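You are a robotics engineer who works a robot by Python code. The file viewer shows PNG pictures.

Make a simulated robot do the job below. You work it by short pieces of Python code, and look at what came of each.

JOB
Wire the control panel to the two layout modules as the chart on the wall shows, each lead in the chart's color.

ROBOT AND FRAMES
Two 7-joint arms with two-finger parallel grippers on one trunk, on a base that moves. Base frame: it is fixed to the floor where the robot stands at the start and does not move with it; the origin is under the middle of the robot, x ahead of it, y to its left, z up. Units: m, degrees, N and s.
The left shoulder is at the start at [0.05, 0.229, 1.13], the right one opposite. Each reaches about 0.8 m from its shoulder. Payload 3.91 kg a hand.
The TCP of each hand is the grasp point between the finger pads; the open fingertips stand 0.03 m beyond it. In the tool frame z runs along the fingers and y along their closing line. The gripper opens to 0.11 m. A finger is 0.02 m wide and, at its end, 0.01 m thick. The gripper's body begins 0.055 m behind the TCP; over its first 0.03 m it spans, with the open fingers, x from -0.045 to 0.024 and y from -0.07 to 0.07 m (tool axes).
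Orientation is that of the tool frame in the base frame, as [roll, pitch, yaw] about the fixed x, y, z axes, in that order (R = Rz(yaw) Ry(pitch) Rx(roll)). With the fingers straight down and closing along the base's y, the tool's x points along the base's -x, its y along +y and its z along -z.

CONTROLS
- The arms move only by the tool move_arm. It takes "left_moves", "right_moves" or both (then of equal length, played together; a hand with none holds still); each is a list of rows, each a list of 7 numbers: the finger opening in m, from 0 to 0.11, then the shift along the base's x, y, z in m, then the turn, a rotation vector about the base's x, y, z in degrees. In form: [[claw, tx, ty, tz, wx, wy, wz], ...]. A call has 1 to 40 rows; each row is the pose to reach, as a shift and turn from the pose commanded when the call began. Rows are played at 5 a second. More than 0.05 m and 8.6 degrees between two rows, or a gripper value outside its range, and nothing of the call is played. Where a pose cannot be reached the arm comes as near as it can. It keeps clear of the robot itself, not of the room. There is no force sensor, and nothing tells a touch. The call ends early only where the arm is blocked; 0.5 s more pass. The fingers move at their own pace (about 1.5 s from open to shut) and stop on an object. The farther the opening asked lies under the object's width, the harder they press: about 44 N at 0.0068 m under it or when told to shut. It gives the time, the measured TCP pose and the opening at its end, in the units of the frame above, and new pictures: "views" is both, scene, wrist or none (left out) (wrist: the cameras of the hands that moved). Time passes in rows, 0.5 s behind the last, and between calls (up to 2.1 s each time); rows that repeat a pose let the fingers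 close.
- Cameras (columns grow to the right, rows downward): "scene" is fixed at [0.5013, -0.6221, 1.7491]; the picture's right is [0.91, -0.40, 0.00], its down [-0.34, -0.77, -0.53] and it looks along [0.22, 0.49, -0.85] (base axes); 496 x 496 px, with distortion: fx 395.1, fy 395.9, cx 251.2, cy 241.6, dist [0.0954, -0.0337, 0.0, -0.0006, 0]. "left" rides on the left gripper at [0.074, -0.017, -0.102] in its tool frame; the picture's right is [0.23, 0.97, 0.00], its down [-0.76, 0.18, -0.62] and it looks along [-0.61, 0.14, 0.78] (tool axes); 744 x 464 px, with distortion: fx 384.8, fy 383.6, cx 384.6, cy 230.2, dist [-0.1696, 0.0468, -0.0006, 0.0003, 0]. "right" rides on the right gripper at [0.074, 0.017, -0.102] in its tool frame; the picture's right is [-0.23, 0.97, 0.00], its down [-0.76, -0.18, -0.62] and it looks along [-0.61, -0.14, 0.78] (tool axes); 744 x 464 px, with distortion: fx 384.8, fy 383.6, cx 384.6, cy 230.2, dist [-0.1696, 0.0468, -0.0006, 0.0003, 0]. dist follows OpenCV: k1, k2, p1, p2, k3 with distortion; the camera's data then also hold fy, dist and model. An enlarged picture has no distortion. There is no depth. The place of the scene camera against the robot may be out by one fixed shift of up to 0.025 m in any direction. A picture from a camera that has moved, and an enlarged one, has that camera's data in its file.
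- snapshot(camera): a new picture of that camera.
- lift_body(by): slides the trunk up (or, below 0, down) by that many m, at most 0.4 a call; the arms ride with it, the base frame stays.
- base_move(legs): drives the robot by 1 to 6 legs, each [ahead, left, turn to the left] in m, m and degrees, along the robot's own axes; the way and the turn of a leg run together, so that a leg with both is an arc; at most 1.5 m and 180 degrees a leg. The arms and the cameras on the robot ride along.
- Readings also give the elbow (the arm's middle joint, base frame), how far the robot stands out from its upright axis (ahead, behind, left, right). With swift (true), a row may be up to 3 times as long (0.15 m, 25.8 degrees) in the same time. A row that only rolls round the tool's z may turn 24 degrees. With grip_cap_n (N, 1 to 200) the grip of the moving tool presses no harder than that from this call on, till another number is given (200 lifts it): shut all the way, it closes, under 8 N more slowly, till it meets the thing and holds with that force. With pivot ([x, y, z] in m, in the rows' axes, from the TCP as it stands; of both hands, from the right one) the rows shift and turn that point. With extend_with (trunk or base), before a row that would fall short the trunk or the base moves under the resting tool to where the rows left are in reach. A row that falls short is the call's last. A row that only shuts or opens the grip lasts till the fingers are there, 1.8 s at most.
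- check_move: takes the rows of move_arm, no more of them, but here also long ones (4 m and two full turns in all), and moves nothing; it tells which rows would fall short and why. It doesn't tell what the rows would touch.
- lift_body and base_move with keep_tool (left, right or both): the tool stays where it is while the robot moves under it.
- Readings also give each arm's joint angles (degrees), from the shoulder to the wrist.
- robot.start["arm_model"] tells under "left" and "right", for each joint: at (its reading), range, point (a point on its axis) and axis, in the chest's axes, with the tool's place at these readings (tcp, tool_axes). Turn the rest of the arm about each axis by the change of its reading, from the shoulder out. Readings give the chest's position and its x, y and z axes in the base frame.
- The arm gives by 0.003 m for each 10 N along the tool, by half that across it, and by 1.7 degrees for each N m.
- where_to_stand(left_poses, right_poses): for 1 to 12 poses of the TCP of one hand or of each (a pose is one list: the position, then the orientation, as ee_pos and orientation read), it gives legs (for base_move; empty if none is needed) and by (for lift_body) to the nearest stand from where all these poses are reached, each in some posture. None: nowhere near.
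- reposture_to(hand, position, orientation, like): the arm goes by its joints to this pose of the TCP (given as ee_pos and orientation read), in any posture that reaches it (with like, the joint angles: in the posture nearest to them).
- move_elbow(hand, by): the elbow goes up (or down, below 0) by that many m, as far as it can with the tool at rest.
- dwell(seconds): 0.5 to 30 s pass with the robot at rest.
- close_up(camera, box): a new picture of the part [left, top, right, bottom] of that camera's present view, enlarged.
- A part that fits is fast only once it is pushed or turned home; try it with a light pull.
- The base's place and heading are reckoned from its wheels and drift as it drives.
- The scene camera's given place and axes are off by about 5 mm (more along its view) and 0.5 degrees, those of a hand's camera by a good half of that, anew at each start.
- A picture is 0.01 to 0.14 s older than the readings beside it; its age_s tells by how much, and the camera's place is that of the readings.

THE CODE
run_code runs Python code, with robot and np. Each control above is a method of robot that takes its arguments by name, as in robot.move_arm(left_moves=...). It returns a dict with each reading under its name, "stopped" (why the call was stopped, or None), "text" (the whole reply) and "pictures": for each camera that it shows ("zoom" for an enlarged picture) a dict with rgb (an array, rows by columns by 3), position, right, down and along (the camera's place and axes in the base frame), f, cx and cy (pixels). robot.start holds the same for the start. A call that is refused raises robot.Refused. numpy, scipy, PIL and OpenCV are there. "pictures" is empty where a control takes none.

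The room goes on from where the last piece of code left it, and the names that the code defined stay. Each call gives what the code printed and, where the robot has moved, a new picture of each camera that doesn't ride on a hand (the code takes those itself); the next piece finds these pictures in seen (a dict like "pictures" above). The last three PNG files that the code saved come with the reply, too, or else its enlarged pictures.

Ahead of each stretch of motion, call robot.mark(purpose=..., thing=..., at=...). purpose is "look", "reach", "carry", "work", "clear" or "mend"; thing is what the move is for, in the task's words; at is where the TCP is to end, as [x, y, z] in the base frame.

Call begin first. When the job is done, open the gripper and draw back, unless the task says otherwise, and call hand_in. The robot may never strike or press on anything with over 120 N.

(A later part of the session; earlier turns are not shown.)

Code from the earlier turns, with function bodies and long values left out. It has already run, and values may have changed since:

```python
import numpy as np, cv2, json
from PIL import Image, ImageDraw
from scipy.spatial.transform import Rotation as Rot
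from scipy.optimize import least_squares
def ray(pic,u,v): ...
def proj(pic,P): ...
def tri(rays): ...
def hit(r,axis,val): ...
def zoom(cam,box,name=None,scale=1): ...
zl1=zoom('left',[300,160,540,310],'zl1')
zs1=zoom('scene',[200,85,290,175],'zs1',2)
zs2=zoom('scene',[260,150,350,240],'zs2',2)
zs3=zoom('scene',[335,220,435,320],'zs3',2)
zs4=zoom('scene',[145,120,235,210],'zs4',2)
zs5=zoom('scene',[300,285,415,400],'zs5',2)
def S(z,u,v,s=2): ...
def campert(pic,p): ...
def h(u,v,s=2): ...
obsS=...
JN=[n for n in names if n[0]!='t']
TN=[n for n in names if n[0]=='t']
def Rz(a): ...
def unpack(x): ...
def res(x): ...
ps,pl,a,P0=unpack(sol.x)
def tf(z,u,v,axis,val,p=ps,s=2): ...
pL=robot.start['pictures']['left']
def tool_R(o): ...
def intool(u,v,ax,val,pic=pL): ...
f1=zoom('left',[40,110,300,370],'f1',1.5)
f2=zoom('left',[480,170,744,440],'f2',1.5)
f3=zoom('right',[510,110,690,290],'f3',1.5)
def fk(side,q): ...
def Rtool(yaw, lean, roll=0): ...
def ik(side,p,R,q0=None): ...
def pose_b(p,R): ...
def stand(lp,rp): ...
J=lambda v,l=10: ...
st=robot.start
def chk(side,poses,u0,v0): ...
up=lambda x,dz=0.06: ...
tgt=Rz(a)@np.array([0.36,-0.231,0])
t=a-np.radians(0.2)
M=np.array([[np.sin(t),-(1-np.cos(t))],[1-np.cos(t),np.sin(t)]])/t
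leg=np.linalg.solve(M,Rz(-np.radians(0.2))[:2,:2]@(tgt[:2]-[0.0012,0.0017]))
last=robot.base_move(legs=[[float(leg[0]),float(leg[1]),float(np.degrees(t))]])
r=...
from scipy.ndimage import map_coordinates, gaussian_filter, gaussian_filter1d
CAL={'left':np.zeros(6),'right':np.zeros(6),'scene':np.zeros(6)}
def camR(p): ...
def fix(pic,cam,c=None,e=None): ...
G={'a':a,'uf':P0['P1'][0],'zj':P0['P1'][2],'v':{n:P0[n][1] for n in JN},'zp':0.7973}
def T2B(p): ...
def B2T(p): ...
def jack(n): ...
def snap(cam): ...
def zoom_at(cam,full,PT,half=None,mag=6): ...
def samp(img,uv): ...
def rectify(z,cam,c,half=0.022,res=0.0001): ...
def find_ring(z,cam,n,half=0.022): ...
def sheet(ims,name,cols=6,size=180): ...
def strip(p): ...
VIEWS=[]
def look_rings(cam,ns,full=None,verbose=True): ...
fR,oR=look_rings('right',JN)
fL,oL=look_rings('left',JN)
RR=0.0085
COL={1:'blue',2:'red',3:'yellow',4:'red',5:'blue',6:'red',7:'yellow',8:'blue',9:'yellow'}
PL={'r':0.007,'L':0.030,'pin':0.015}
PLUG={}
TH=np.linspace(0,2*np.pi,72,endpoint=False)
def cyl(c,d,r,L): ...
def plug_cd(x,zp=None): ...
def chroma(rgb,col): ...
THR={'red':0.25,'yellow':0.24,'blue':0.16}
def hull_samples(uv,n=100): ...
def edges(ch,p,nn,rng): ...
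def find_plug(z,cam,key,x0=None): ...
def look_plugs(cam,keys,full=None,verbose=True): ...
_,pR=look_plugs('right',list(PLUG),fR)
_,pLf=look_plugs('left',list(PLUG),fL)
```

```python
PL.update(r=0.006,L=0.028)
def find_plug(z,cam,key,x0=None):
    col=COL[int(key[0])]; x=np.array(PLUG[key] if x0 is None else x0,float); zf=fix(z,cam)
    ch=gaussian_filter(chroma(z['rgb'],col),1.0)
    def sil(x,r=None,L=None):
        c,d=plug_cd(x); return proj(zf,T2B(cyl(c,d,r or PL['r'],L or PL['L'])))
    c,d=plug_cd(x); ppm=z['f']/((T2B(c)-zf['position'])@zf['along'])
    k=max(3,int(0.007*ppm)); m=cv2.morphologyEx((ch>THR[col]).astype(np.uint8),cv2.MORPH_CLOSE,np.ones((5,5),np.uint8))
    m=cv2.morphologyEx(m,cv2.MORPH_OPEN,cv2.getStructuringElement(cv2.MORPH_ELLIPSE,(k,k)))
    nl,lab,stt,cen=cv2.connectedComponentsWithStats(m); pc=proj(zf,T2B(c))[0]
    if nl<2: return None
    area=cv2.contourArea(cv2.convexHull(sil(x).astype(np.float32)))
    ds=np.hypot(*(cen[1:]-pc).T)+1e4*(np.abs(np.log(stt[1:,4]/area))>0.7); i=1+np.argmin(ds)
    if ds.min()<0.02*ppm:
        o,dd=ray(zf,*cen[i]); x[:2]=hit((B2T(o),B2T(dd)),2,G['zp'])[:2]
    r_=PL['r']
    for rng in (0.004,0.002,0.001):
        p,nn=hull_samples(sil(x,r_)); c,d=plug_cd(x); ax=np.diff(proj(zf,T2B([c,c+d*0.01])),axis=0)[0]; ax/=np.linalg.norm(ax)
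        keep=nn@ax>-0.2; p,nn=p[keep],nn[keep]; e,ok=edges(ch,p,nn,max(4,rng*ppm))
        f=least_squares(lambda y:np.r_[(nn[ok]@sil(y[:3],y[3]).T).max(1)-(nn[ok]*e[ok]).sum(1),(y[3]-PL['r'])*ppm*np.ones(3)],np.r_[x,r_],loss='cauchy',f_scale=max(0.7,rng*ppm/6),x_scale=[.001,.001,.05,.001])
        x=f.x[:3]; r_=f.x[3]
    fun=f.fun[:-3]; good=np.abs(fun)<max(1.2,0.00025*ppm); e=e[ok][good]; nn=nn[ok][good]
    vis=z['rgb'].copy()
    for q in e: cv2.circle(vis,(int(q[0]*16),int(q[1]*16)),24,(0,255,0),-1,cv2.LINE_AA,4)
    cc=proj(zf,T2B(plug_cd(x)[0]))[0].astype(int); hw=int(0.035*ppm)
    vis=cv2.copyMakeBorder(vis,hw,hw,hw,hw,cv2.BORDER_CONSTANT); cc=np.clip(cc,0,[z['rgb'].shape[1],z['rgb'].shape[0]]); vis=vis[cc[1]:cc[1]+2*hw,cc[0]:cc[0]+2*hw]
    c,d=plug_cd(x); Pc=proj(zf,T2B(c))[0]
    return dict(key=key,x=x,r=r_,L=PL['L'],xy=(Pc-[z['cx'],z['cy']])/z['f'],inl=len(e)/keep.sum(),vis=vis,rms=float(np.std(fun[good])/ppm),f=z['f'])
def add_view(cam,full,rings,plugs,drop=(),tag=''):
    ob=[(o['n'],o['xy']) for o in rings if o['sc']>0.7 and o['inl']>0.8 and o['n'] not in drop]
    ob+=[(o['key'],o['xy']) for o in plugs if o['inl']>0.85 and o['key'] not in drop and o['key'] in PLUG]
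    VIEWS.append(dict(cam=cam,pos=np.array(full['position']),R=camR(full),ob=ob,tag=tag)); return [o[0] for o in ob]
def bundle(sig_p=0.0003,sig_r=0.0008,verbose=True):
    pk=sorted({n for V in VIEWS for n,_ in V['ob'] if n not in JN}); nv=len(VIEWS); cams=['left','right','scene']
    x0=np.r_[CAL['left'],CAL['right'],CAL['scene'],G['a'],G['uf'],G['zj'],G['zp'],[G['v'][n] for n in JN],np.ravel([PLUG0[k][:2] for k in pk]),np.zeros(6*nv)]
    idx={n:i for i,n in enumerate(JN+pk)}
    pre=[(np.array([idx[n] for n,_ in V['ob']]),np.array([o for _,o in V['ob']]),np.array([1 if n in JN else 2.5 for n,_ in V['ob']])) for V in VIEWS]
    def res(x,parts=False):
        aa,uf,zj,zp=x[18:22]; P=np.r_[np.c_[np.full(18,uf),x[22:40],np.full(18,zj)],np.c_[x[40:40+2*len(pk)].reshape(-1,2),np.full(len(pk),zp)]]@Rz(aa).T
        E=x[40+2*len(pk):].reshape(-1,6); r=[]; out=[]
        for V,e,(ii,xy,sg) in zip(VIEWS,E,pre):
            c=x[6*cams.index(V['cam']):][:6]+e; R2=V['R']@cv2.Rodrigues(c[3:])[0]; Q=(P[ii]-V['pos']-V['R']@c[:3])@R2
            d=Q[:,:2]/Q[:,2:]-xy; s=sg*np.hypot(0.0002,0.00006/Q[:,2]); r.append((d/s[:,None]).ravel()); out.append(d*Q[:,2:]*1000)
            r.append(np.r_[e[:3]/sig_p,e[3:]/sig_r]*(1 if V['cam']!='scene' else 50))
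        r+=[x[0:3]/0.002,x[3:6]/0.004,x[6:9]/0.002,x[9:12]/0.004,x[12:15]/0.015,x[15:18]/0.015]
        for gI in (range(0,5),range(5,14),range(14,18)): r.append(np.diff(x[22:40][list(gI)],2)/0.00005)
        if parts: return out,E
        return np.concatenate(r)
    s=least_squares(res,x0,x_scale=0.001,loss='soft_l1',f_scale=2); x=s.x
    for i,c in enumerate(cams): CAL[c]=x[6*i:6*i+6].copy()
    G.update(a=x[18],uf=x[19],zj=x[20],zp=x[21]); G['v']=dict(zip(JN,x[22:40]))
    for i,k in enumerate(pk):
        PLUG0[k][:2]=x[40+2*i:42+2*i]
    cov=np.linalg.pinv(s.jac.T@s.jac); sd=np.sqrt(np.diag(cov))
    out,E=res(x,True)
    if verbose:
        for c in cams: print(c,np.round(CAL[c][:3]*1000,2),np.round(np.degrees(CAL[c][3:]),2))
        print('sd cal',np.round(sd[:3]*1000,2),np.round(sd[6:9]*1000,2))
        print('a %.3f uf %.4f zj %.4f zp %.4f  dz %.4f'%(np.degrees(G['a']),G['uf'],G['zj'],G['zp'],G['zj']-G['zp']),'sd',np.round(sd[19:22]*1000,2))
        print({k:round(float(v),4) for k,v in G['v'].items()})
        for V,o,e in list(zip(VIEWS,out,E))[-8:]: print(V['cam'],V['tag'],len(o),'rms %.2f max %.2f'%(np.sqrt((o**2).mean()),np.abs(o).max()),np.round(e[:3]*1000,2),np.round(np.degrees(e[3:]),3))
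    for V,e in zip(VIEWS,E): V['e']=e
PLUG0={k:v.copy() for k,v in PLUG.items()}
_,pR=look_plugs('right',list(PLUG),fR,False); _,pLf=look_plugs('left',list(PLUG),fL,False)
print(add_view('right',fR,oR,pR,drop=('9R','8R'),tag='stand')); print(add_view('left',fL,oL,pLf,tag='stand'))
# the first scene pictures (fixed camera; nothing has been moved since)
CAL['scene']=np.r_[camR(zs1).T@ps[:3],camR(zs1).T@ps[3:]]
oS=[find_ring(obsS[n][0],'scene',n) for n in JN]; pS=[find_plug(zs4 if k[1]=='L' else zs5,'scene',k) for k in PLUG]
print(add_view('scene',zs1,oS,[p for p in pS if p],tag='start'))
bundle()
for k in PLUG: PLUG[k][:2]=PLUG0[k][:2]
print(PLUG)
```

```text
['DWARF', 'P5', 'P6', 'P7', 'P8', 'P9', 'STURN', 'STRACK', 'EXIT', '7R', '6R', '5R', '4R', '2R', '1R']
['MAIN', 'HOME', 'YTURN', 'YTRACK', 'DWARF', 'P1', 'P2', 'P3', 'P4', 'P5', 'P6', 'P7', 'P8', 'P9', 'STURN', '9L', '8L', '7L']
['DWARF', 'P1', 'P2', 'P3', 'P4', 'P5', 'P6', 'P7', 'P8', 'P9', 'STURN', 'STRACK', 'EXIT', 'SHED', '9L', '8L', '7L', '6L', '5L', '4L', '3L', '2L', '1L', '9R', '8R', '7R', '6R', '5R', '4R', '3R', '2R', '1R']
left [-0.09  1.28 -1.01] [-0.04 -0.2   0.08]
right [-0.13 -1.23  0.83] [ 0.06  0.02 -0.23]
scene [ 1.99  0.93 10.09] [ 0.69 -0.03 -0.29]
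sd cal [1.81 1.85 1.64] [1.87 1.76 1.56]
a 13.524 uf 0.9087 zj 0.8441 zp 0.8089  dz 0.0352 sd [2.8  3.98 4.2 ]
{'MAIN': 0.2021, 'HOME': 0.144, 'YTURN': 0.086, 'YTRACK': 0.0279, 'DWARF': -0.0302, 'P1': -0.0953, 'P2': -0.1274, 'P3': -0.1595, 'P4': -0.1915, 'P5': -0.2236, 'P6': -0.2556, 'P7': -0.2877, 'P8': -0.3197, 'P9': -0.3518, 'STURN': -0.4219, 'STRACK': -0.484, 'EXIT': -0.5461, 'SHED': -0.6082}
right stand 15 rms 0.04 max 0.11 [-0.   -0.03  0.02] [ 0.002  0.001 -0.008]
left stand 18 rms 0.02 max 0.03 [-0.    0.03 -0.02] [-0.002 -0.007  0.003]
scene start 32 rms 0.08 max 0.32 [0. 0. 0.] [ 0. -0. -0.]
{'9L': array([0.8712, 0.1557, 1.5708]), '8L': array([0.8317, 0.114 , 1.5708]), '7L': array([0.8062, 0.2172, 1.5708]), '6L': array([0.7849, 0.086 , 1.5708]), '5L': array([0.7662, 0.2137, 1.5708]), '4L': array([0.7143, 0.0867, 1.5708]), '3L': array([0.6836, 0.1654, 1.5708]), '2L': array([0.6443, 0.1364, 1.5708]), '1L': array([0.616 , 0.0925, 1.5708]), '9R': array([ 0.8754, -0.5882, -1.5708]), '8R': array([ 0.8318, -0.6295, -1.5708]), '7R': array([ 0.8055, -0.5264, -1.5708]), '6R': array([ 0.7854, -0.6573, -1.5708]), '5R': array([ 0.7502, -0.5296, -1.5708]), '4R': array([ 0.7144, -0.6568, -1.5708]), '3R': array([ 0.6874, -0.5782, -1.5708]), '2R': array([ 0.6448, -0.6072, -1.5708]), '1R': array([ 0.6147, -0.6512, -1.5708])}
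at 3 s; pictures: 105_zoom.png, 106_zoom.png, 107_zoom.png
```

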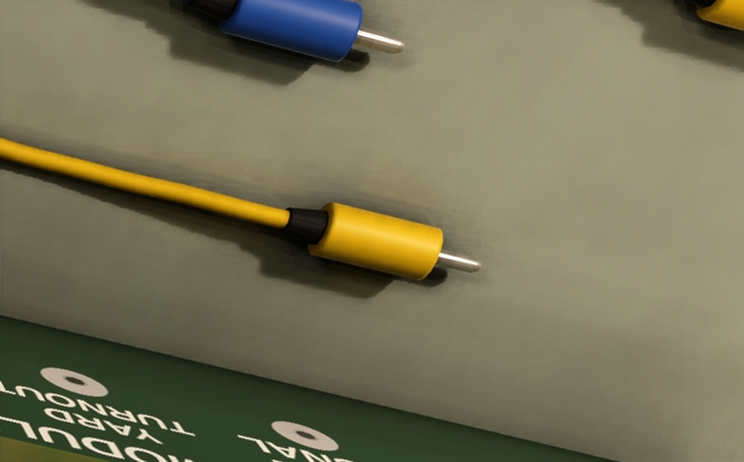

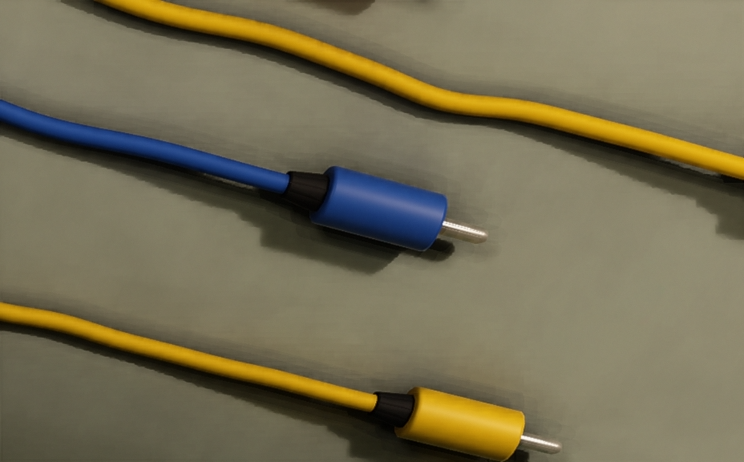

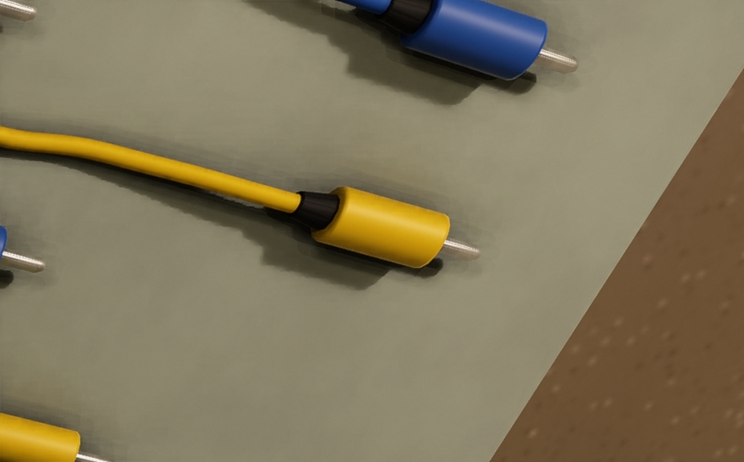

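```python
CMD={}; MEAS={}
def read(r):
    for s in ('left','right'):
        if s+'_ee_pos' in r: MEAS[s]=dict(p=np.array(r[s+'_ee_pos']),R=tool_R(r[s+'_orientation']),g=r[s+'_finger_gap'],q=r.get(s+'_joint angles'))
read(last)
for s in MEAS: CMD[s]=dict(p=MEAS[s]['p'].copy(),R=MEAS[s]['R'].copy(),g=0.11)
def ease(x):
    x=np.clip(x,0,1); return x*x*(3-2*x)
def rows_for(side,segs,ts):
    # segs: (p in table axes or None, R in table axes or None, grip or None, t0, t1); overlapping segments blend
    c=CMD[side]; out=[]
    for t in ts:
        p=np.zeros(3); R=np.eye(3); g=c['g']; pp,RP,gp=c['p'],c['R'],c['g']
        for P_,R_,g_,t0,t1 in segs:
            s=ease((t-t0)/(t1-t0))
            if P_ is not None: pb=T2B(P_); p=p+s*(pb-pp); pp=pb
            if R_ is not None: Rb=Rz(G['a'])@R_; R=Rot.from_rotvec(s*Rot.from_matrix(Rb@RP.T).as_rotvec()).as_matrix()@R; RP=Rb
            if g_ is not None: g=g+s*(g_-gp); gp=g_
        out.append([float(np.clip(g,0,0.11))]+[float(x) for x in p]+[float(x) for x in np.degrees(Rot.from_matrix(R).as_rotvec())])
    return out
def steps_ok(rows):
    A=np.array([[0]*7]+rows,float); dp=np.linalg.norm(np.diff(A[:,1:4],axis=0),axis=1).max()
    Rr=Rot.from_rotvec(np.radians(A[:,4:])); da=np.degrees((Rr[1:]*Rr[:-1].inv()).magnitude()).max()
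    return dp<0.049 and da<8.4
def plan(left=None,right=None):
    sg={k:v for k,v in (('left',left),('right',right)) if v}; T=max(s[4] for v in sg.values() for s in v); n=int(np.ceil(T/0.2-1e-6))
    while True:
        ts=np.arange(1,n+1)*T/n; rows={k:rows_for(k,v,ts) for k,v in sg.items()}
        if all(steps_ok(r) for r in rows.values()): return rows
        n+=1
def status():
    for s in ('left','right'):
        m,c=MEAS[s],CMD[s]
        print(s,'T',B2T(m['p']),'err mm',np.round(B2T(m['p']-c['p'])*1000,1),'deg',np.round(B2T(np.degrees(Rot.from_matrix(m['R']@c['R'].T).as_rotvec())),2),'gap',m['g'],'q',m['q'])
def go(left=None,right=None,check=True,quiet=False,**kw):
    global last
    rows=plan(left,right); arg={k+'_moves':v for k,v in rows.items()}
    if check:
        t=robot.check_move(**arg)['text']
        if 'every row is in reach' not in t: raise RuntimeError(t)
    last=robot.move_arm(views='none',**arg,**kw); read(last)
    for k,v in rows.items():
        CMD[k]['p']=CMD[k]['p']+v[-1][1:4]; CMD[k]['R']=Rot.from_rotvec(np.radians(v[-1][4:])).as_matrix()@CMD[k]['R']; CMD[k]['g']=v[-1][0]
    if not quiet: print('rows',len(v),'t',last['time_s'],'chest',last['chest position']); status()
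    if last['stopped']: raise RuntimeError('STOPPED '+str(last['stopped'])+last['text'])
    return last
def grasp_pose(key,lean=10,roll=0,d=0.0035,back=0.004,up=0):
    c,dr=plug_cd(PLUG[key]); R=Rtool(np.degrees(PLUG[key][2]),lean,roll)
    ax=Rtool(np.degrees(PLUG[key][2]),0,roll)[:,2]
    return c-back*dr-(0.03-d)*R[:,2]-up*ax,R
def mark(purpose,thing,pT): robot.mark(purpose=purpose,thing=thing,at=[round(float(x),4) for x in T2B(pT)])
gl=grasp_pose('9L',0,-10,up=0.115); gr=grasp_pose('9R',0,10,up=0.115); print(gl[0],gr[0])
mark('reach','the two plugs of the yellow lead',grasp_pose('9L',0,-10)[0])
go(left=[(*gl,0.026,0,3.2)],right=[(*gr,0.026,0,3.2)])
fL=snap('left'); fR=snap('right')
Image.fromarray(np.r_[fL['rgb'],fR['rgb']]).save('wr.png')
```

```text
[0.8466 0.1517 0.9482] [ 0.8508 -0.5842  0.9482]
rows 17 t 6.6 chest [0.4043, -0.1407, 1.1292]
left T [0.8469 0.1513 0.9471] err mm [ 0.3 -0.4 -1.1] deg [ 0.1   0.1  -0.12] gap 0.0265 q [107.8, 68.2, -111.5, 98.0, -89.2, 75.6, -60.4]
right T [ 0.8522 -0.5821  0.9474] err mm [ 1.4  2.1 -0.8] deg [-0.2  -0.1   0.18] gap 0.0262 q [91.5, 64.2, -91.1, 98.5, -95.1, 81.8, -56.0]
at 7 s; pictures: scene, wr.png
```

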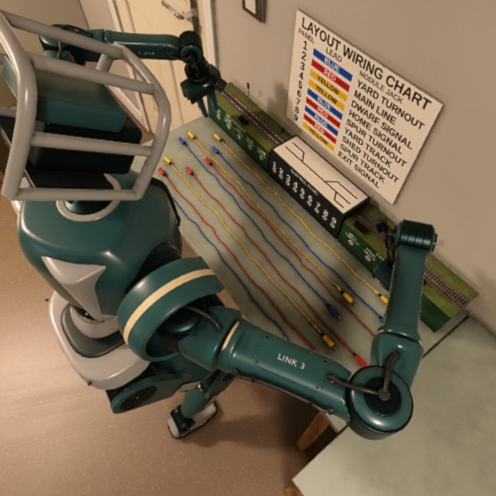

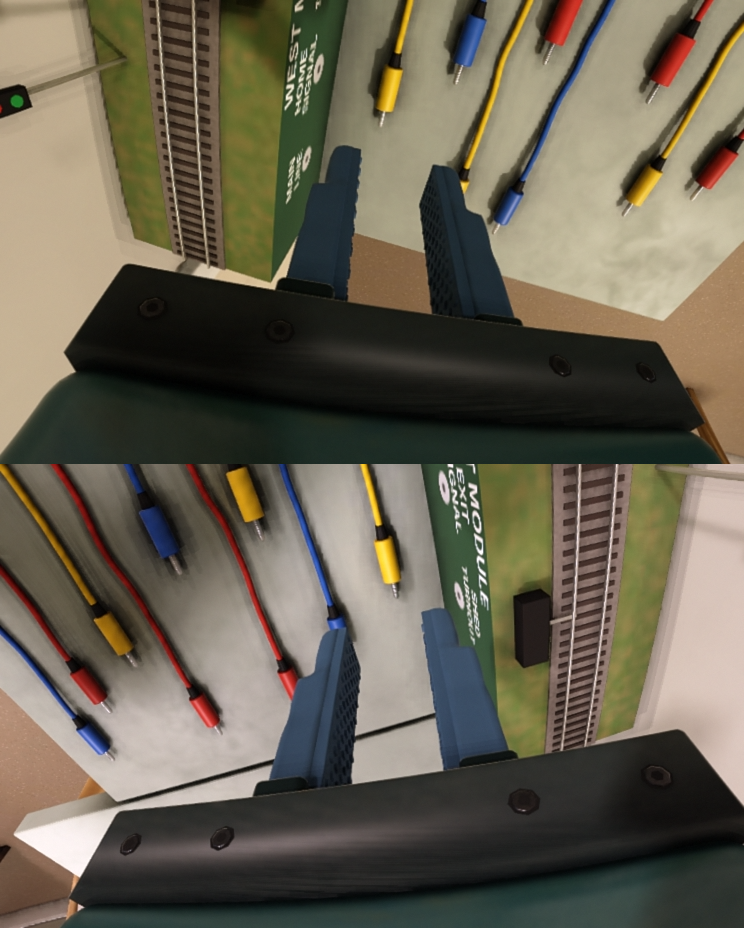

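```python
fL,oL=look_rings('left',JN); fR,oR=look_rings('right',JN)
_,pLf=look_plugs('left',list(PLUG),fL); _,pR=look_plugs('right',list(PLUG),fR)
sheet([o['vis'] for o in oL+oR+pLf+pR],'plugs',cols=8,size=140)
print(fL['position'],fR['position'],fL['age_s'])
```

```text
left MAIN sc 0.35 inl 0.95 rad 0.0086 [  0.    8.1 -13.4]
left HOME sc 0.32 inl 0.91 rad 0.0086 [  0.    4.5 -13.6]
right EXIT sc 0.93 inl 1.00 rad 0.0081 [ 0.  -2.8  1.3]
right SHED sc 0.92 inl 1.00 rad 0.0081 [ 0.  -2.5  1.5]
left 9L inl 0.98 r 0.0058 L 0.0280 rms 0.08 [-3.7 -0.2  0. ]
left 8L inl 1.00 r 0.0058 L 0.0280 rms 0.06 [-3.7  0.   0. ]
left 6L inl 0.94 r 0.0059 L 0.0280 rms 0.04 [-3.4  0.3 -0. ]
left 5L inl 1.00 r 0.0057 L 0.0280 rms 0.09 [-3.1 -0.2 -0.9]
left 4L inl 0.98 r 0.0058 L 0.0280 rms 0.06 [-3.4  0.3  0. ]
left 3L inl 0.98 r 0.0059 L 0.0280 rms 0.05 [-3.   0.1 -0. ]
left 2L inl 0.98 r 0.0059 L 0.0280 rms 0.03 [-3.   0.2 -0.1]
right 9R inl 0.99 r 0.0058 L 0.0280 rms 0.06 [ 0.6 -2.5  0.1]
right 8R inl 0.39 r 0.0058 L 0.0280 rms 0.08 [ 0.6 -2.5  0.1]
right 7R inl 0.99 r 0.0060 L 0.0280 rms 0.07 [ 0.5 -2.9 -0.5]
right 6R inl 0.56 r 0.0059 L 0.0280 rms 0.05 [ 0.6 -1.9  0. ]
right 5R inl 0.90 r 0.0057 L 0.0280 rms 0.12 [ 0.5 -3.1 -0. ]
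right 4R inl 1.00 r 0.0058 L 0.0280 rms 0.07 [ 0.5 -2.8 -0.1]
right 3R inl 0.98 r 0.0059 L 0.0280 rms 0.08 [ 0.2 -3.   0.1]
right 2R inl 0.99 r 0.0059 L 0.0280 rms 0.04 [ 0.4 -3.  -0.2]
right 1R inl 1.00 r 0.0058 L 0.0280 rms 0.05 [ 0.4 -3.  -0.4]
[0.8031 0.2739 1.0514] [ 0.9459 -0.297   1.0507] 0.03
at 7 s; pictures: plugs.png
```

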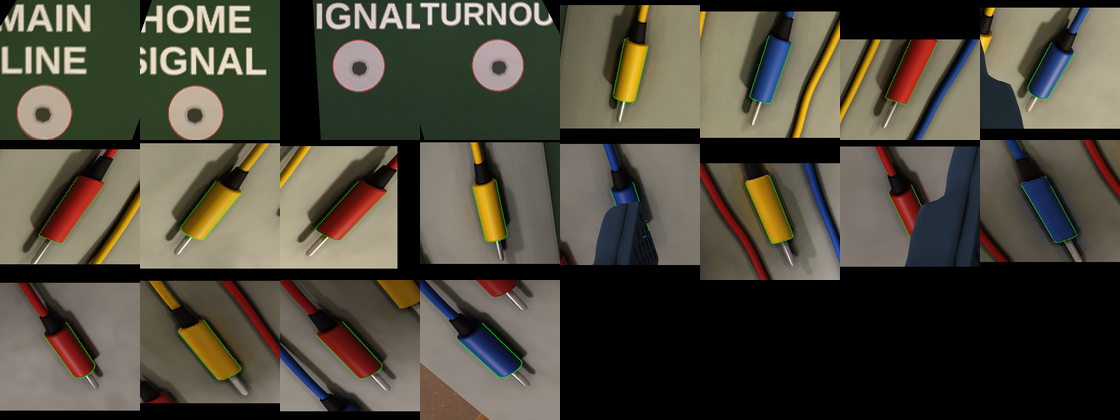

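```python
for o in oL: o['sc']=0.9
print(add_view('left',fL,oL,pLf,drop=('6L',),tag='h9')); print(add_view('right',fR,oR,pR,drop=('5R',),tag='h9'))
bundle(sig_p=0.0006,sig_r=0.001)
for k in PLUG: PLUG[k][:2]=PLUG0[k][:2]
print(PLUG['9L'],PLUG['9R'])
ftL=zoom('left',[310,130,490,242],'ftL',1.5); ftR=zoom('right',[290,130,470,242],'ftR',1.5)
print(last['text'])
```

```text
['MAIN', 'HOME', '9L', '8L', '5L', '4L', '3L', '2L']
['EXIT', 'SHED', '9R', '7R', '4R', '3R', '2R', '1R']
left [-1.54 -0.73 -2.46] [-0.12 -0.16  0.05]
right [-1.92 -2.36  0.22] [ 0.    0.04 -0.26]
scene [1.28 2.68 9.11] [ 0.69 -0.   -0.35]
sd cal [0.71 1.24 1.48] [0.7  1.18 1.34]
a 13.572 uf 0.9070 zj 0.8443 zp 0.8087  dz 0.0356 sd [0.72 1.82 1.81]
{'MAIN': 0.1998, 'HOME': 0.1418, 'YTURN': 0.0837, 'YTRACK': 0.0256, 'DWARF': -0.0325, 'P1': -0.0977, 'P2': -0.1297, 'P3': -0.1617, 'P4': -0.1938, 'P5': -0.2258, 'P6': -0.2579, 'P7': -0.2899, 'P8': -0.3219, 'P9': -0.354, 'STURN': -0.424, 'STRACK': -0.4861, 'EXIT': -0.5483, 'SHED': -0.6104}
right stand 15 rms 0.05 max 0.15 [-0.13 -0.16  0.07] [-0.     0.012 -0.008]
left stand 18 rms 0.06 max 0.28 [ 0.09 -0.04 -0.1 ] [-0.001 -0.009 -0.002]
scene start 32 rms 0.10 max 0.39 [0. 0. 0.] [ 0. -0. -0.]
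left h9 8 rms 0.04 max 0.13 [-0.23 -0.03 -0.09] [-0.006 -0.     0.004]
right h9 8 rms 0.03 max 0.07 [-0.03 -0.03 -0.05] [ 0.    -0.01  -0.006]
[0.8696 0.1533 1.5708] [ 0.874  -0.59   -1.5708]
time_s: 6.6
left_ee_pos: [0.788, 0.3452, 0.9471]
left_orientation: [-170.1, 0.1, -76.6]
left_finger_gap: 0.0265
left_joint angles: [107.8, 68.2, -111.5, 98.0, -89.2, 75.6, -60.4]
left_elbow: [0.46, 0.3984, 1.1598]
right_ee_pos: [0.9647, -0.3667, 0.9474]
right_orientation: [169.9, 0.2, 103.7]
right_finger_gap: 0.0262
right_joint angles: [91.5, 64.2, -91.1, 98.5, -95.1, 81.8, -56.0]
right_elbow: [0.7131, -0.5818, 1.1312]
left joints allow a turn about the tool's z of: [110.0, -230.0]
right joints allow a turn about the tool's z of: [220.0, -110.0]
trunk travel left (down, up): [-0.35, 0.153]
robot x, y, heading: [0.4036, -0.1381, 13.1]
stands out: [0.541, 0.295, 0.575, 0.561]
chest position: [0.4043, -0.1407, 1.1292]
chest axes: [[0.9745, 0.2243, -0.0001], [-0.2243, 0.9745, 0.0], [0.0001, 0.0, 1.0]]
at 7 s; pictures: ftL.png, ftR.png
```

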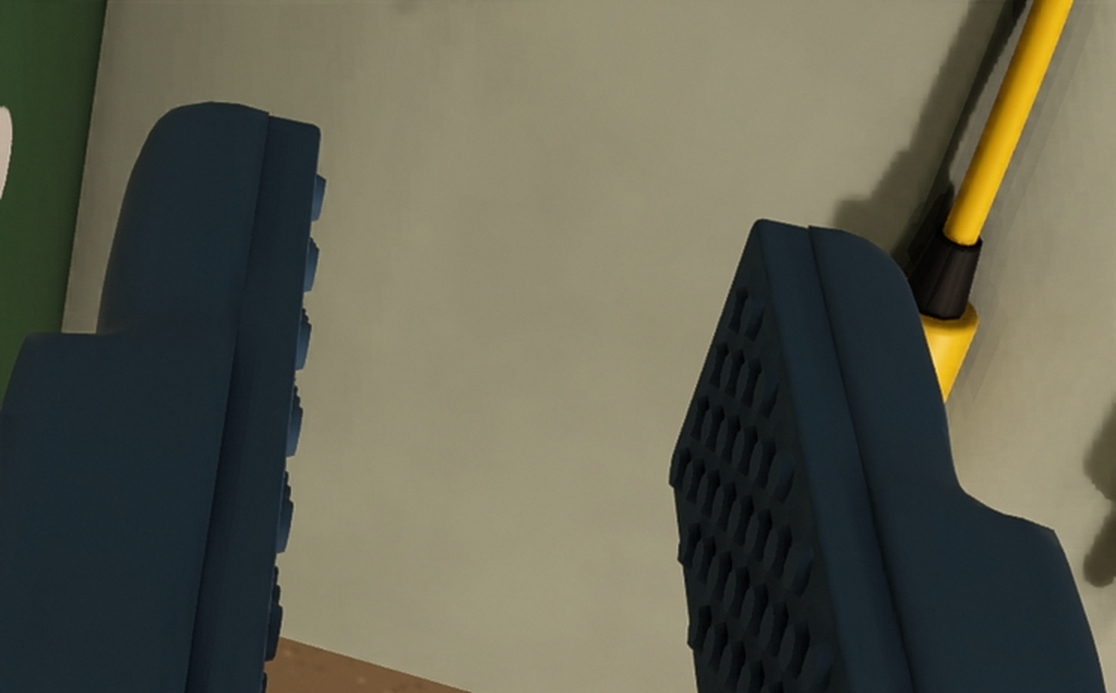

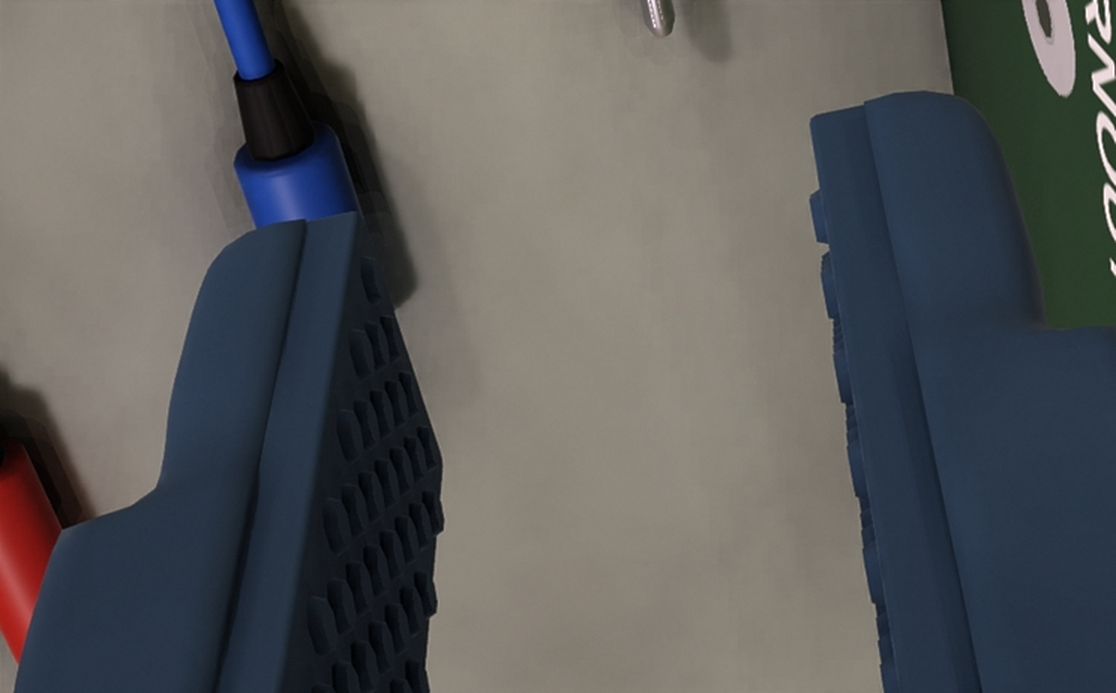

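```python
def cam_in_tool(pic,p,R): return R.T@(pic['position']-p), np.degrees(Rot.from_matrix(R.T@camR(pic)).as_rotvec())
for s in ('left','right'):
    print(s,cam_in_tool(st['pictures'][s],np.array(st[s+'_ee_pos']),tool_R(st[s+'_orientation'])))
    print(s,cam_in_tool(fL if s=='left' else fR,MEAS[s]['p'],MEAS[s]['R']))
    print(s,'cmd',cam_in_tool(fL if s=='left' else fR,CMD[s]['p'],CMD[s]['R']))
print(snap('left')['position'],snap('left')['position'],ftL['position'],fL['position'])
print(pL['position'],zl1['position'])
print(robot.snapshot(camera='left')['text'])
import glob,os; print(sorted(os.listdir('.'))[-10:])
```

```text
left (array([ 0.075 , -0.0164, -0.1041]), array([-32.5226, -25.6962,  73.7314]))
left (array([ 0.0727, -0.0161, -0.1032]), array([-32.5021, -25.8735,  73.7954]))
left cmd (array([ 0.0732, -0.0162, -0.1019]), array([-32.6144, -25.9218,  73.9397]))
right (array([ 0.0742,  0.0185, -0.102 ]), array([-27.3306, -34.4978,  98.7262]))
right (array([ 0.0718,  0.0164, -0.1023]), array([-27.3578, -34.5861,  98.8347]))
right cmd (array([ 0.0742,  0.0172, -0.101 ]), array([-27.6234, -34.5522,  98.6509]))
[0.8031 0.2739 1.0514] [0.8031 0.2739 1.0514] [0.8031 0.2739 1.0514] [0.8031 0.2739 1.0514]
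[0.4296 0.1677 1.2802] [0.4296 0.1677 1.2802]
taken
['zl1.png', 'zl2.png', 'zl3.png', 'zs1.png', 'zs2.png', 'zs3.png', 'zs4.png', 'zs5.png', 'zs6.png', 'zt.png']
at 7 s; pictures: none, as the robot has not moved
```

```python
def mountR(s):
    ps_=np.radians(13.2)*(1 if s=='left' else -1); tl=np.radians(38.54)
    right=np.array([np.sin(ps_),np.cos(ps_),0]); along=np.array([-np.sin(tl)*np.cos(ps_),np.sin(tl)*np.sin(ps_),np.cos(tl)])
    return np.c_[right,np.cross(along,right),along]
MP={'left':np.array([0.074,-0.0173,-0.102]),'right':np.array([0.074,0.0173,-0.102])}
for s in MP: print(np.degrees(Rot.from_matrix(mountR(s)).as_rotvec()))
def nxy(z,u,v,s=1.5):
    u,v=h(u,v,s); return np.array([(u-z['cx'])/z['f'],(v-z['cy'])/z['f']])
FING={'left':[(nxy(ftL,322,125),1,-1,0.0263),(nxy(ftL,757,218),1,1,0.0263),(nxy(ftL,671,468),-1,1,0.0263),(nxy(f1,734,76),1,-1,0.11),(nxy(f1,734,180),-1,-1,0.11),(nxy(f2,441,52),1,1,0.11),(nxy(f2,398,132),-1,1,0.11)],
 'right':[(nxy(ftR,358,211),1,-1,0.0263),(nxy(ftR,440,458),-1,-1,0.0263),(nxy(ftR,809,116),1,1,0.0263),(nxy(f3,284,95),1,1,0.11),(nxy(f3,282,262),-1,1,0.11)]}
def fres(s,c,w,dl):
    r=[]; M=mountR(s); R2=M@cv2.Rodrigues(np.array(c[3:],float))[0]
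    for xy,sx,sy,g in FING[s]:
        Q=(np.array([sx*w,sy*(g/2+dl),0.03])-MP[s]-M@c[:3])@R2; r+=list((Q[:2]/Q[2]-xy)*Q[2])
    return np.array(r)
f=least_squares(lambda x:np.r_[fres('left',x[:6],*x[12:])/0.0002,fres('right',x[6:12],*x[12:])/0.0002,(x[3:6]-CAL['left'][3:])/0.002,(x[9:12]-CAL['right'][3:])/0.002],np.r_[CAL['left'],CAL['right'],0.01,0],x_scale=0.001)
print(np.round(f.x*1000,2)); print(np.round(f.fun,1)); print(np.round(CAL['left']*1000,2),np.round(CAL['right']*1000,2))
print(np.round(np.sqrt(np.diag(np.linalg.inv(f.jac.T@f.jac)))*1000,2))
```

```text
[-32.5094 -25.7666  73.7015]
[-27.3817 -34.5471  98.8168]
[-2.52 -2.35 -0.71 -2.03 -3.1   1.2  -1.64 -2.48  3.85 -0.07  0.61 -5.92
  9.63  0.89]
[ 0.2  0.3  0.1 -0.1  0.4 -2.4  0.2 -0.2 -0.4  1.   0.9 -0.  -1.3  1.5
 -0.  -0.3  0.   1.3  0.1  0.3  0.5  0.6 -0.6 -1.8  0.  -0.2  0.2 -0.
 -0.  -0.7]
[-1.54 -0.73 -2.46 -2.11 -2.76  0.81] [-1.92 -2.36  0.22  0.    0.67 -4.54]
[0.32 0.32 0.46 1.98 1.9  1.34 0.32 0.32 0.63 1.99 1.97 1.63 0.07 0.12]
at 7 s; pictures: none, as the robot has not moved
```

```python
FW=np.array([0.00963,0.0009])
def bundle(sig_p=0.0003,sig_r=0.0008,verbose=True,show=6):
    global FW
    pk=sorted({n for V in VIEWS for n,_ in V['ob'] if n not in JN}); nv=len(VIEWS); cams=['left','right','scene']; o0=42
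    x0=np.r_[CAL['left'],CAL['right'],CAL['scene'],G['a'],G['uf'],G['zj'],G['zp'],[G['v'][n] for n in JN],FW,np.ravel([PLUG0[k][:2] for k in pk]),np.ravel([V.get('e',np.zeros(6)) for V in VIEWS])]
    idx={n:i for i,n in enumerate(JN+pk)}
    pre=[(np.array([idx[n] for n,_ in V['ob']]),np.array([o for _,o in V['ob']]),np.array([1.3 if n in JN else 2.0 for n,_ in V['ob']])) for V in VIEWS]
    def res(x,parts=False):
        aa,uf,zj,zp=x[18:22]; P=np.r_[np.c_[np.full(18,uf),x[22:40],np.full(18,zj)],np.c_[x[o0:o0+2*len(pk)].reshape(-1,2),np.full(len(pk),zp)]]@Rz(aa).T
        E=x[o0+2*len(pk):].reshape(-1,6); r=[]; out=[]
        for V,e,(ii,xy,sg) in zip(VIEWS,E,pre):
            c=x[6*cams.index(V['cam']):][:6]+e; R2=V['R']@cv2.Rodrigues(c[3:])[0]; Q=(P[ii]-V['pos']-V['R']@c[:3])@R2
            d=Q[:,:2]/Q[:,2:]-xy; s=sg*np.hypot(0.00015,0.00005/Q[:,2]); r.append((d/s[:,None]).ravel()); out.append(d*Q[:,2:]*1000)
            r.append(np.r_[e[:3]/sig_p,e[3:]/sig_r]*(1 if V['cam']!='scene' else 50))
        r+=[x[0:3]/0.003,x[3:6]/0.005,x[6:9]/0.003,x[9:12]/0.005,x[12:15]/0.015,x[15:18]/0.015]
        r+=[fres('left',x[:6],*x[40:42])/0.0003,fres('right',x[6:12],*x[40:42])/0.0003]
        for gI in (range(0,5),range(5,14),range(14,18)): r.append(np.diff(x[22:40][list(gI)],2)/0.00005)
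        if parts: return out,E
        return np.concatenate(r)
    s=least_squares(res,x0,x_scale=0.001,loss='soft_l1',f_scale=2,max_nfev=30); x=s.x
    for i,c in enumerate(cams): CAL[c]=x[6*i:6*i+6].copy()
    G.update(a=x[18],uf=x[19],zj=x[20],zp=x[21]); G['v']=dict(zip(JN,x[22:40])); FW=x[40:42].copy()
    for i,k in enumerate(pk): PLUG0[k][:2]=x[o0+2*i:o0+2+2*i]
    sd=np.sqrt(np.diag(np.linalg.pinv(s.jac.T@s.jac))); out,E=res(x,True)
    if verbose:
        for c in cams[:2]: print(c,np.round(CAL[c][:3]*1000,2),np.round(np.degrees(CAL[c][3:]),2))
        print('a %.3f uf %.4f zj %.4f zp %.4f  dz %.4f'%(np.degrees(G['a']),G['uf'],G['zj'],G['zp'],G['zj']-G['zp']),'sd',np.round(sd[19:22]*1000,2),'P spacing %.3f'%((G['v']['P1']-G['v']['P9'])/8*1000))
        for V,o,e in list(zip(VIEWS,out,E))[-show:]: print(V['cam'],V['tag'],len(o),'rms %.2f max %.2f'%(np.sqrt((o**2).mean()),np.abs(o).max()),np.round(e[:3]*1000,2),np.round(np.degrees(e[3:]),3))
    for V,e in zip(VIEWS,E): V['e']=e
bundle()
for k in PLUG: PLUG[k][:2]=PLUG0[k][:2]
print(PLUG['9L'],PLUG['9R'])
def tfp(z,cam,u,v,axis,val,s=1):
    o,d=ray(fix(z,cam),*h(u,v,s)); return hit((B2T(o),B2T(d)),axis,val)
uf=G['uf']
print('W top',tfp(zs1,'scene',74,103,0,uf,2),tfp(zs1,'scene',758,730,0,uf,2),'bot',tfp(zs1,'scene',97,346,0,uf,2),tfp(zs1,'scene',744,962,0,uf,2))
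print('panel top',tfp(zs1,'scene',775,697,0,uf,2),tfp(zs2,'scene',921,722,0,uf,2),'bot',tfp(zs2,'scene',836,980,0,uf,2))
print('E top',tfp(zs3,'scene',103,18,0,uf,2),'bot',tfp(zs3,'scene',38,205,0,uf,2))
print('turnout box',tfp(fR,'right',514,595-464,2,0.9035),tfp(fR,'right',515,660-464,2,0.9035),tfp(fR,'right',547,665-464,2,0.9035))
```

```text
left [-2.42 -2.72 -2.01] [-0.32 -0.2   0.09]
right [-1.85 -2.08  1.79] [ 0.06 -0.01 -0.22]
a 13.496 uf 0.9079 zj 0.8429 zp 0.8074  dz 0.0355 sd [0.33 0.78 0.72] P spacing 32.042
right stand 15 rms 0.05 max 0.12 [-0.26 -0.18 -0.04] [ 0.016 -0.009  0.004]
left stand 18 rms 0.04 max 0.16 [ 0.14  0.14 -0.01] [-0.022 -0.001  0.007]
scene start 32 rms 0.10 max 0.32 [0. 0. 0.] [ 0.  0. -0.]
left h9 8 rms 0.02 max 0.07 [-0.   -0.16 -0.06] [0.014 0.008 0.   ]
right h9 8 rms 0.03 max 0.08 [ 0.05 -0.16 -0.14] [ 0.007  0.002 -0.005]
[0.8705 0.154  1.5708] [ 0.8749 -0.5896 -1.5708]
W top [0.9079 0.2638 0.8931] [ 0.9079 -0.0679  0.8943] bot [0.9079 0.2657 0.8007] [ 0.9079 -0.0673  0.803 ]
panel top [ 0.9079 -0.0741  0.9111] [ 0.9079 -0.3771  0.9124] bot [ 0.9079 -0.3772  0.8022]
E top [ 0.9079 -0.3851  0.8937] bot [ 0.9079 -0.3847  0.8029]
turnout box [ 0.915  -0.5867  0.9035] [ 0.9145 -0.6213  0.9035] [ 0.9319 -0.6302  0.9035]
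at 7 s; pictures: none, as the robot has not moved
```

```python
def tool_from(pic,s):
    R=camR(pic)@mountR(s).T; return np.array(pic['position'])-R@MP[s],R
for uv in [(123,265),(660,338),(65,355),(704,425)]:
    o,d=ray(fix(fL,'left'),*uv); p,R=tool_from(fL,'left'); print(hit((R.T@(o-p),R.T@d),0,0.024))
FULL={}
def status(sides=('left','right')):
    for s in sides:
        FULL[s]=snap(s); p,R=tool_from(FULL[s],s); c=CMD[s]; MEAS[s]['pc']=p; MEAS[s]['Rc']=R
        print(s,'T',B2T(p),'err mm',np.round(B2T(p-c['p'])*1000,2),'deg',np.round(B2T(np.degrees(Rot.from_matrix(R@c['R'].T).as_rotvec())),2),'gap',MEAS[s]['g'],'q',[int(x) for x in MEAS[s]['q']])
def sync(*sides):
    for s in sides:
        p,R=tool_from(snap(s),s); CMD[s]['p']=p; CMD[s]['R']=R
status(); sync('left','right')
gl=grasp_pose('9L',0,-12,up=0.025); gr=grasp_pose('9R',0,12,up=0.025)
go(left=[(*gl,0.021,0,1.6)],right=[(*gr,0.021,0,1.6)])
```

```text
[ 0.024  -0.0552 -0.0577]
[ 0.024   0.0558 -0.0559]
[ 0.024  -0.0547 -0.0761]
[ 0.024   0.0537 -0.0763]
left T [0.8457 0.1532 0.9482] err mm [-0.86  1.11 -0.06] deg [ 0.18  0.07 -0.23] gap 0.0265 q [107, 68, -111, 98, -89, 75, -60]
right T [ 0.8515 -0.5839  0.9475] err mm [ 0.4  -0.14 -0.73] deg [-0.2  -0.07  0.14] gap 0.0262 q [91, 64, -91, 98, -95, 81, -56]
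rows 8 t 8.6 chest [0.4029, -0.1405, 1.1321]
left T [0.8589 0.1491 0.8571] err mm [-0.84 -0.86 -0.6 ] deg [-0.07  0.08  0.2 ] gap 0.0211 q [98, 64, -116, 94, -94, 59, -57]
right T [ 0.8628 -0.5846  0.8578] err mm [-1.36  1.    0.03] deg [0.2  0.09 0.09] gap 0.0217 q [82, 62, -95, 94, -101, 67, -55]
at 9 s; pictures: scene
```

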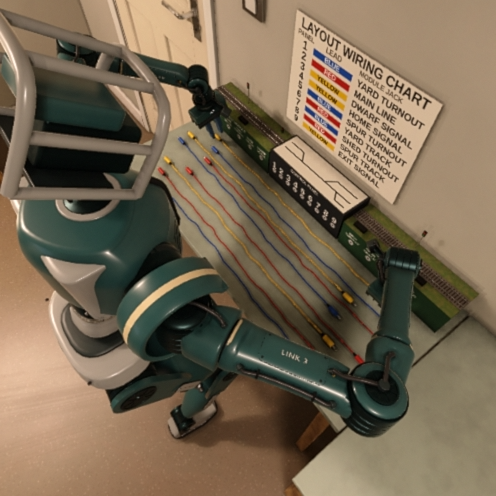

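```python
status()
fL,oL=look_rings('left',JN); fR,oR=look_rings('right',JN)
_,pLf=look_plugs('left',list(PLUG),fL); _,pR=look_plugs('right',list(PLUG),fR)
sheet([o['vis'] for o in oL+oR+pLf+pR],'plugs',cols=9,size=125)
Image.fromarray(np.r_[fL['rgb'],fR['rgb']]).save('wr.png')
```

```text
left T [0.8589 0.1491 0.8571] err mm [-0.84 -0.86 -0.6 ] deg [-0.07  0.08  0.2 ] gap 0.0211 q [98, 64, -116, 94, -94, 59, -57]
right T [ 0.8628 -0.5846  0.8578] err mm [-1.36  1.    0.03] deg [0.2  0.09 0.09] gap 0.0217 q [82, 62, -95, 94, -101, 67, -55]
left MAIN sc 0.93 inl 1.00 rad 0.0082 [ 0.  -0.5 -0.6]
left HOME sc 0.89 inl 1.00 rad 0.0081 [ 0.  -0.5 -0.6]
right EXIT sc 0.97 inl 1.00 rad 0.0084 [ 0.   0.5 -3.4]
right SHED sc 0.95 inl 1.00 rad 0.0083 [ 0.  -1.  -3.2]
left 9L inl 0.89 r 0.0058 L 0.0280 rms 0.07 [-0.1 -1.   0. ]
left 8L inl 0.62 r 0.0057 L 0.0280 rms 0.04 [ 0.  -0.9  0. ]
left 6L inl 0.98 r 0.0058 L 0.0280 rms 0.06 [ 0.3 -0.7  0. ]
left 5L inl 0.68 r 0.0058 L 0.0280 rms 0.13 [ 0.1 -2.7  0. ]
left 3L inl 0.82 r 0.0058 L 0.0280 rms 0.06 [ 0.  -0.8  0.8]
right 9R inl 0.99 r 0.0058 L 0.0280 rms 0.09 [-1.2  1.8  0.5]
right 7R inl 0.99 r 0.0059 L 0.0280 rms 0.07 [-1.1  1.4  0. ]
right 6R inl 0.51 r 0.0058 L 0.0280 rms 0.06 [-0.9  2.7 -0.2]
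right 5R inl 0.86 r 0.0057 L 0.0280 rms 0.13 [-1.   1.3 -0.1]
right 4R inl 0.11 r 0.0057 L 0.0280 rms 0.09 [0.1 2.  4.9]
right 3R inl 0.77 r 0.0058 L 0.0280 rms 0.04 [-0.6  1.6 -0.2]
right 1R inl 0.41 r 0.0059 L 0.0280 rms 0.06 [-0.3  1.8 -1.9]
at 9 s; pictures: plugs.png, wr.png
```

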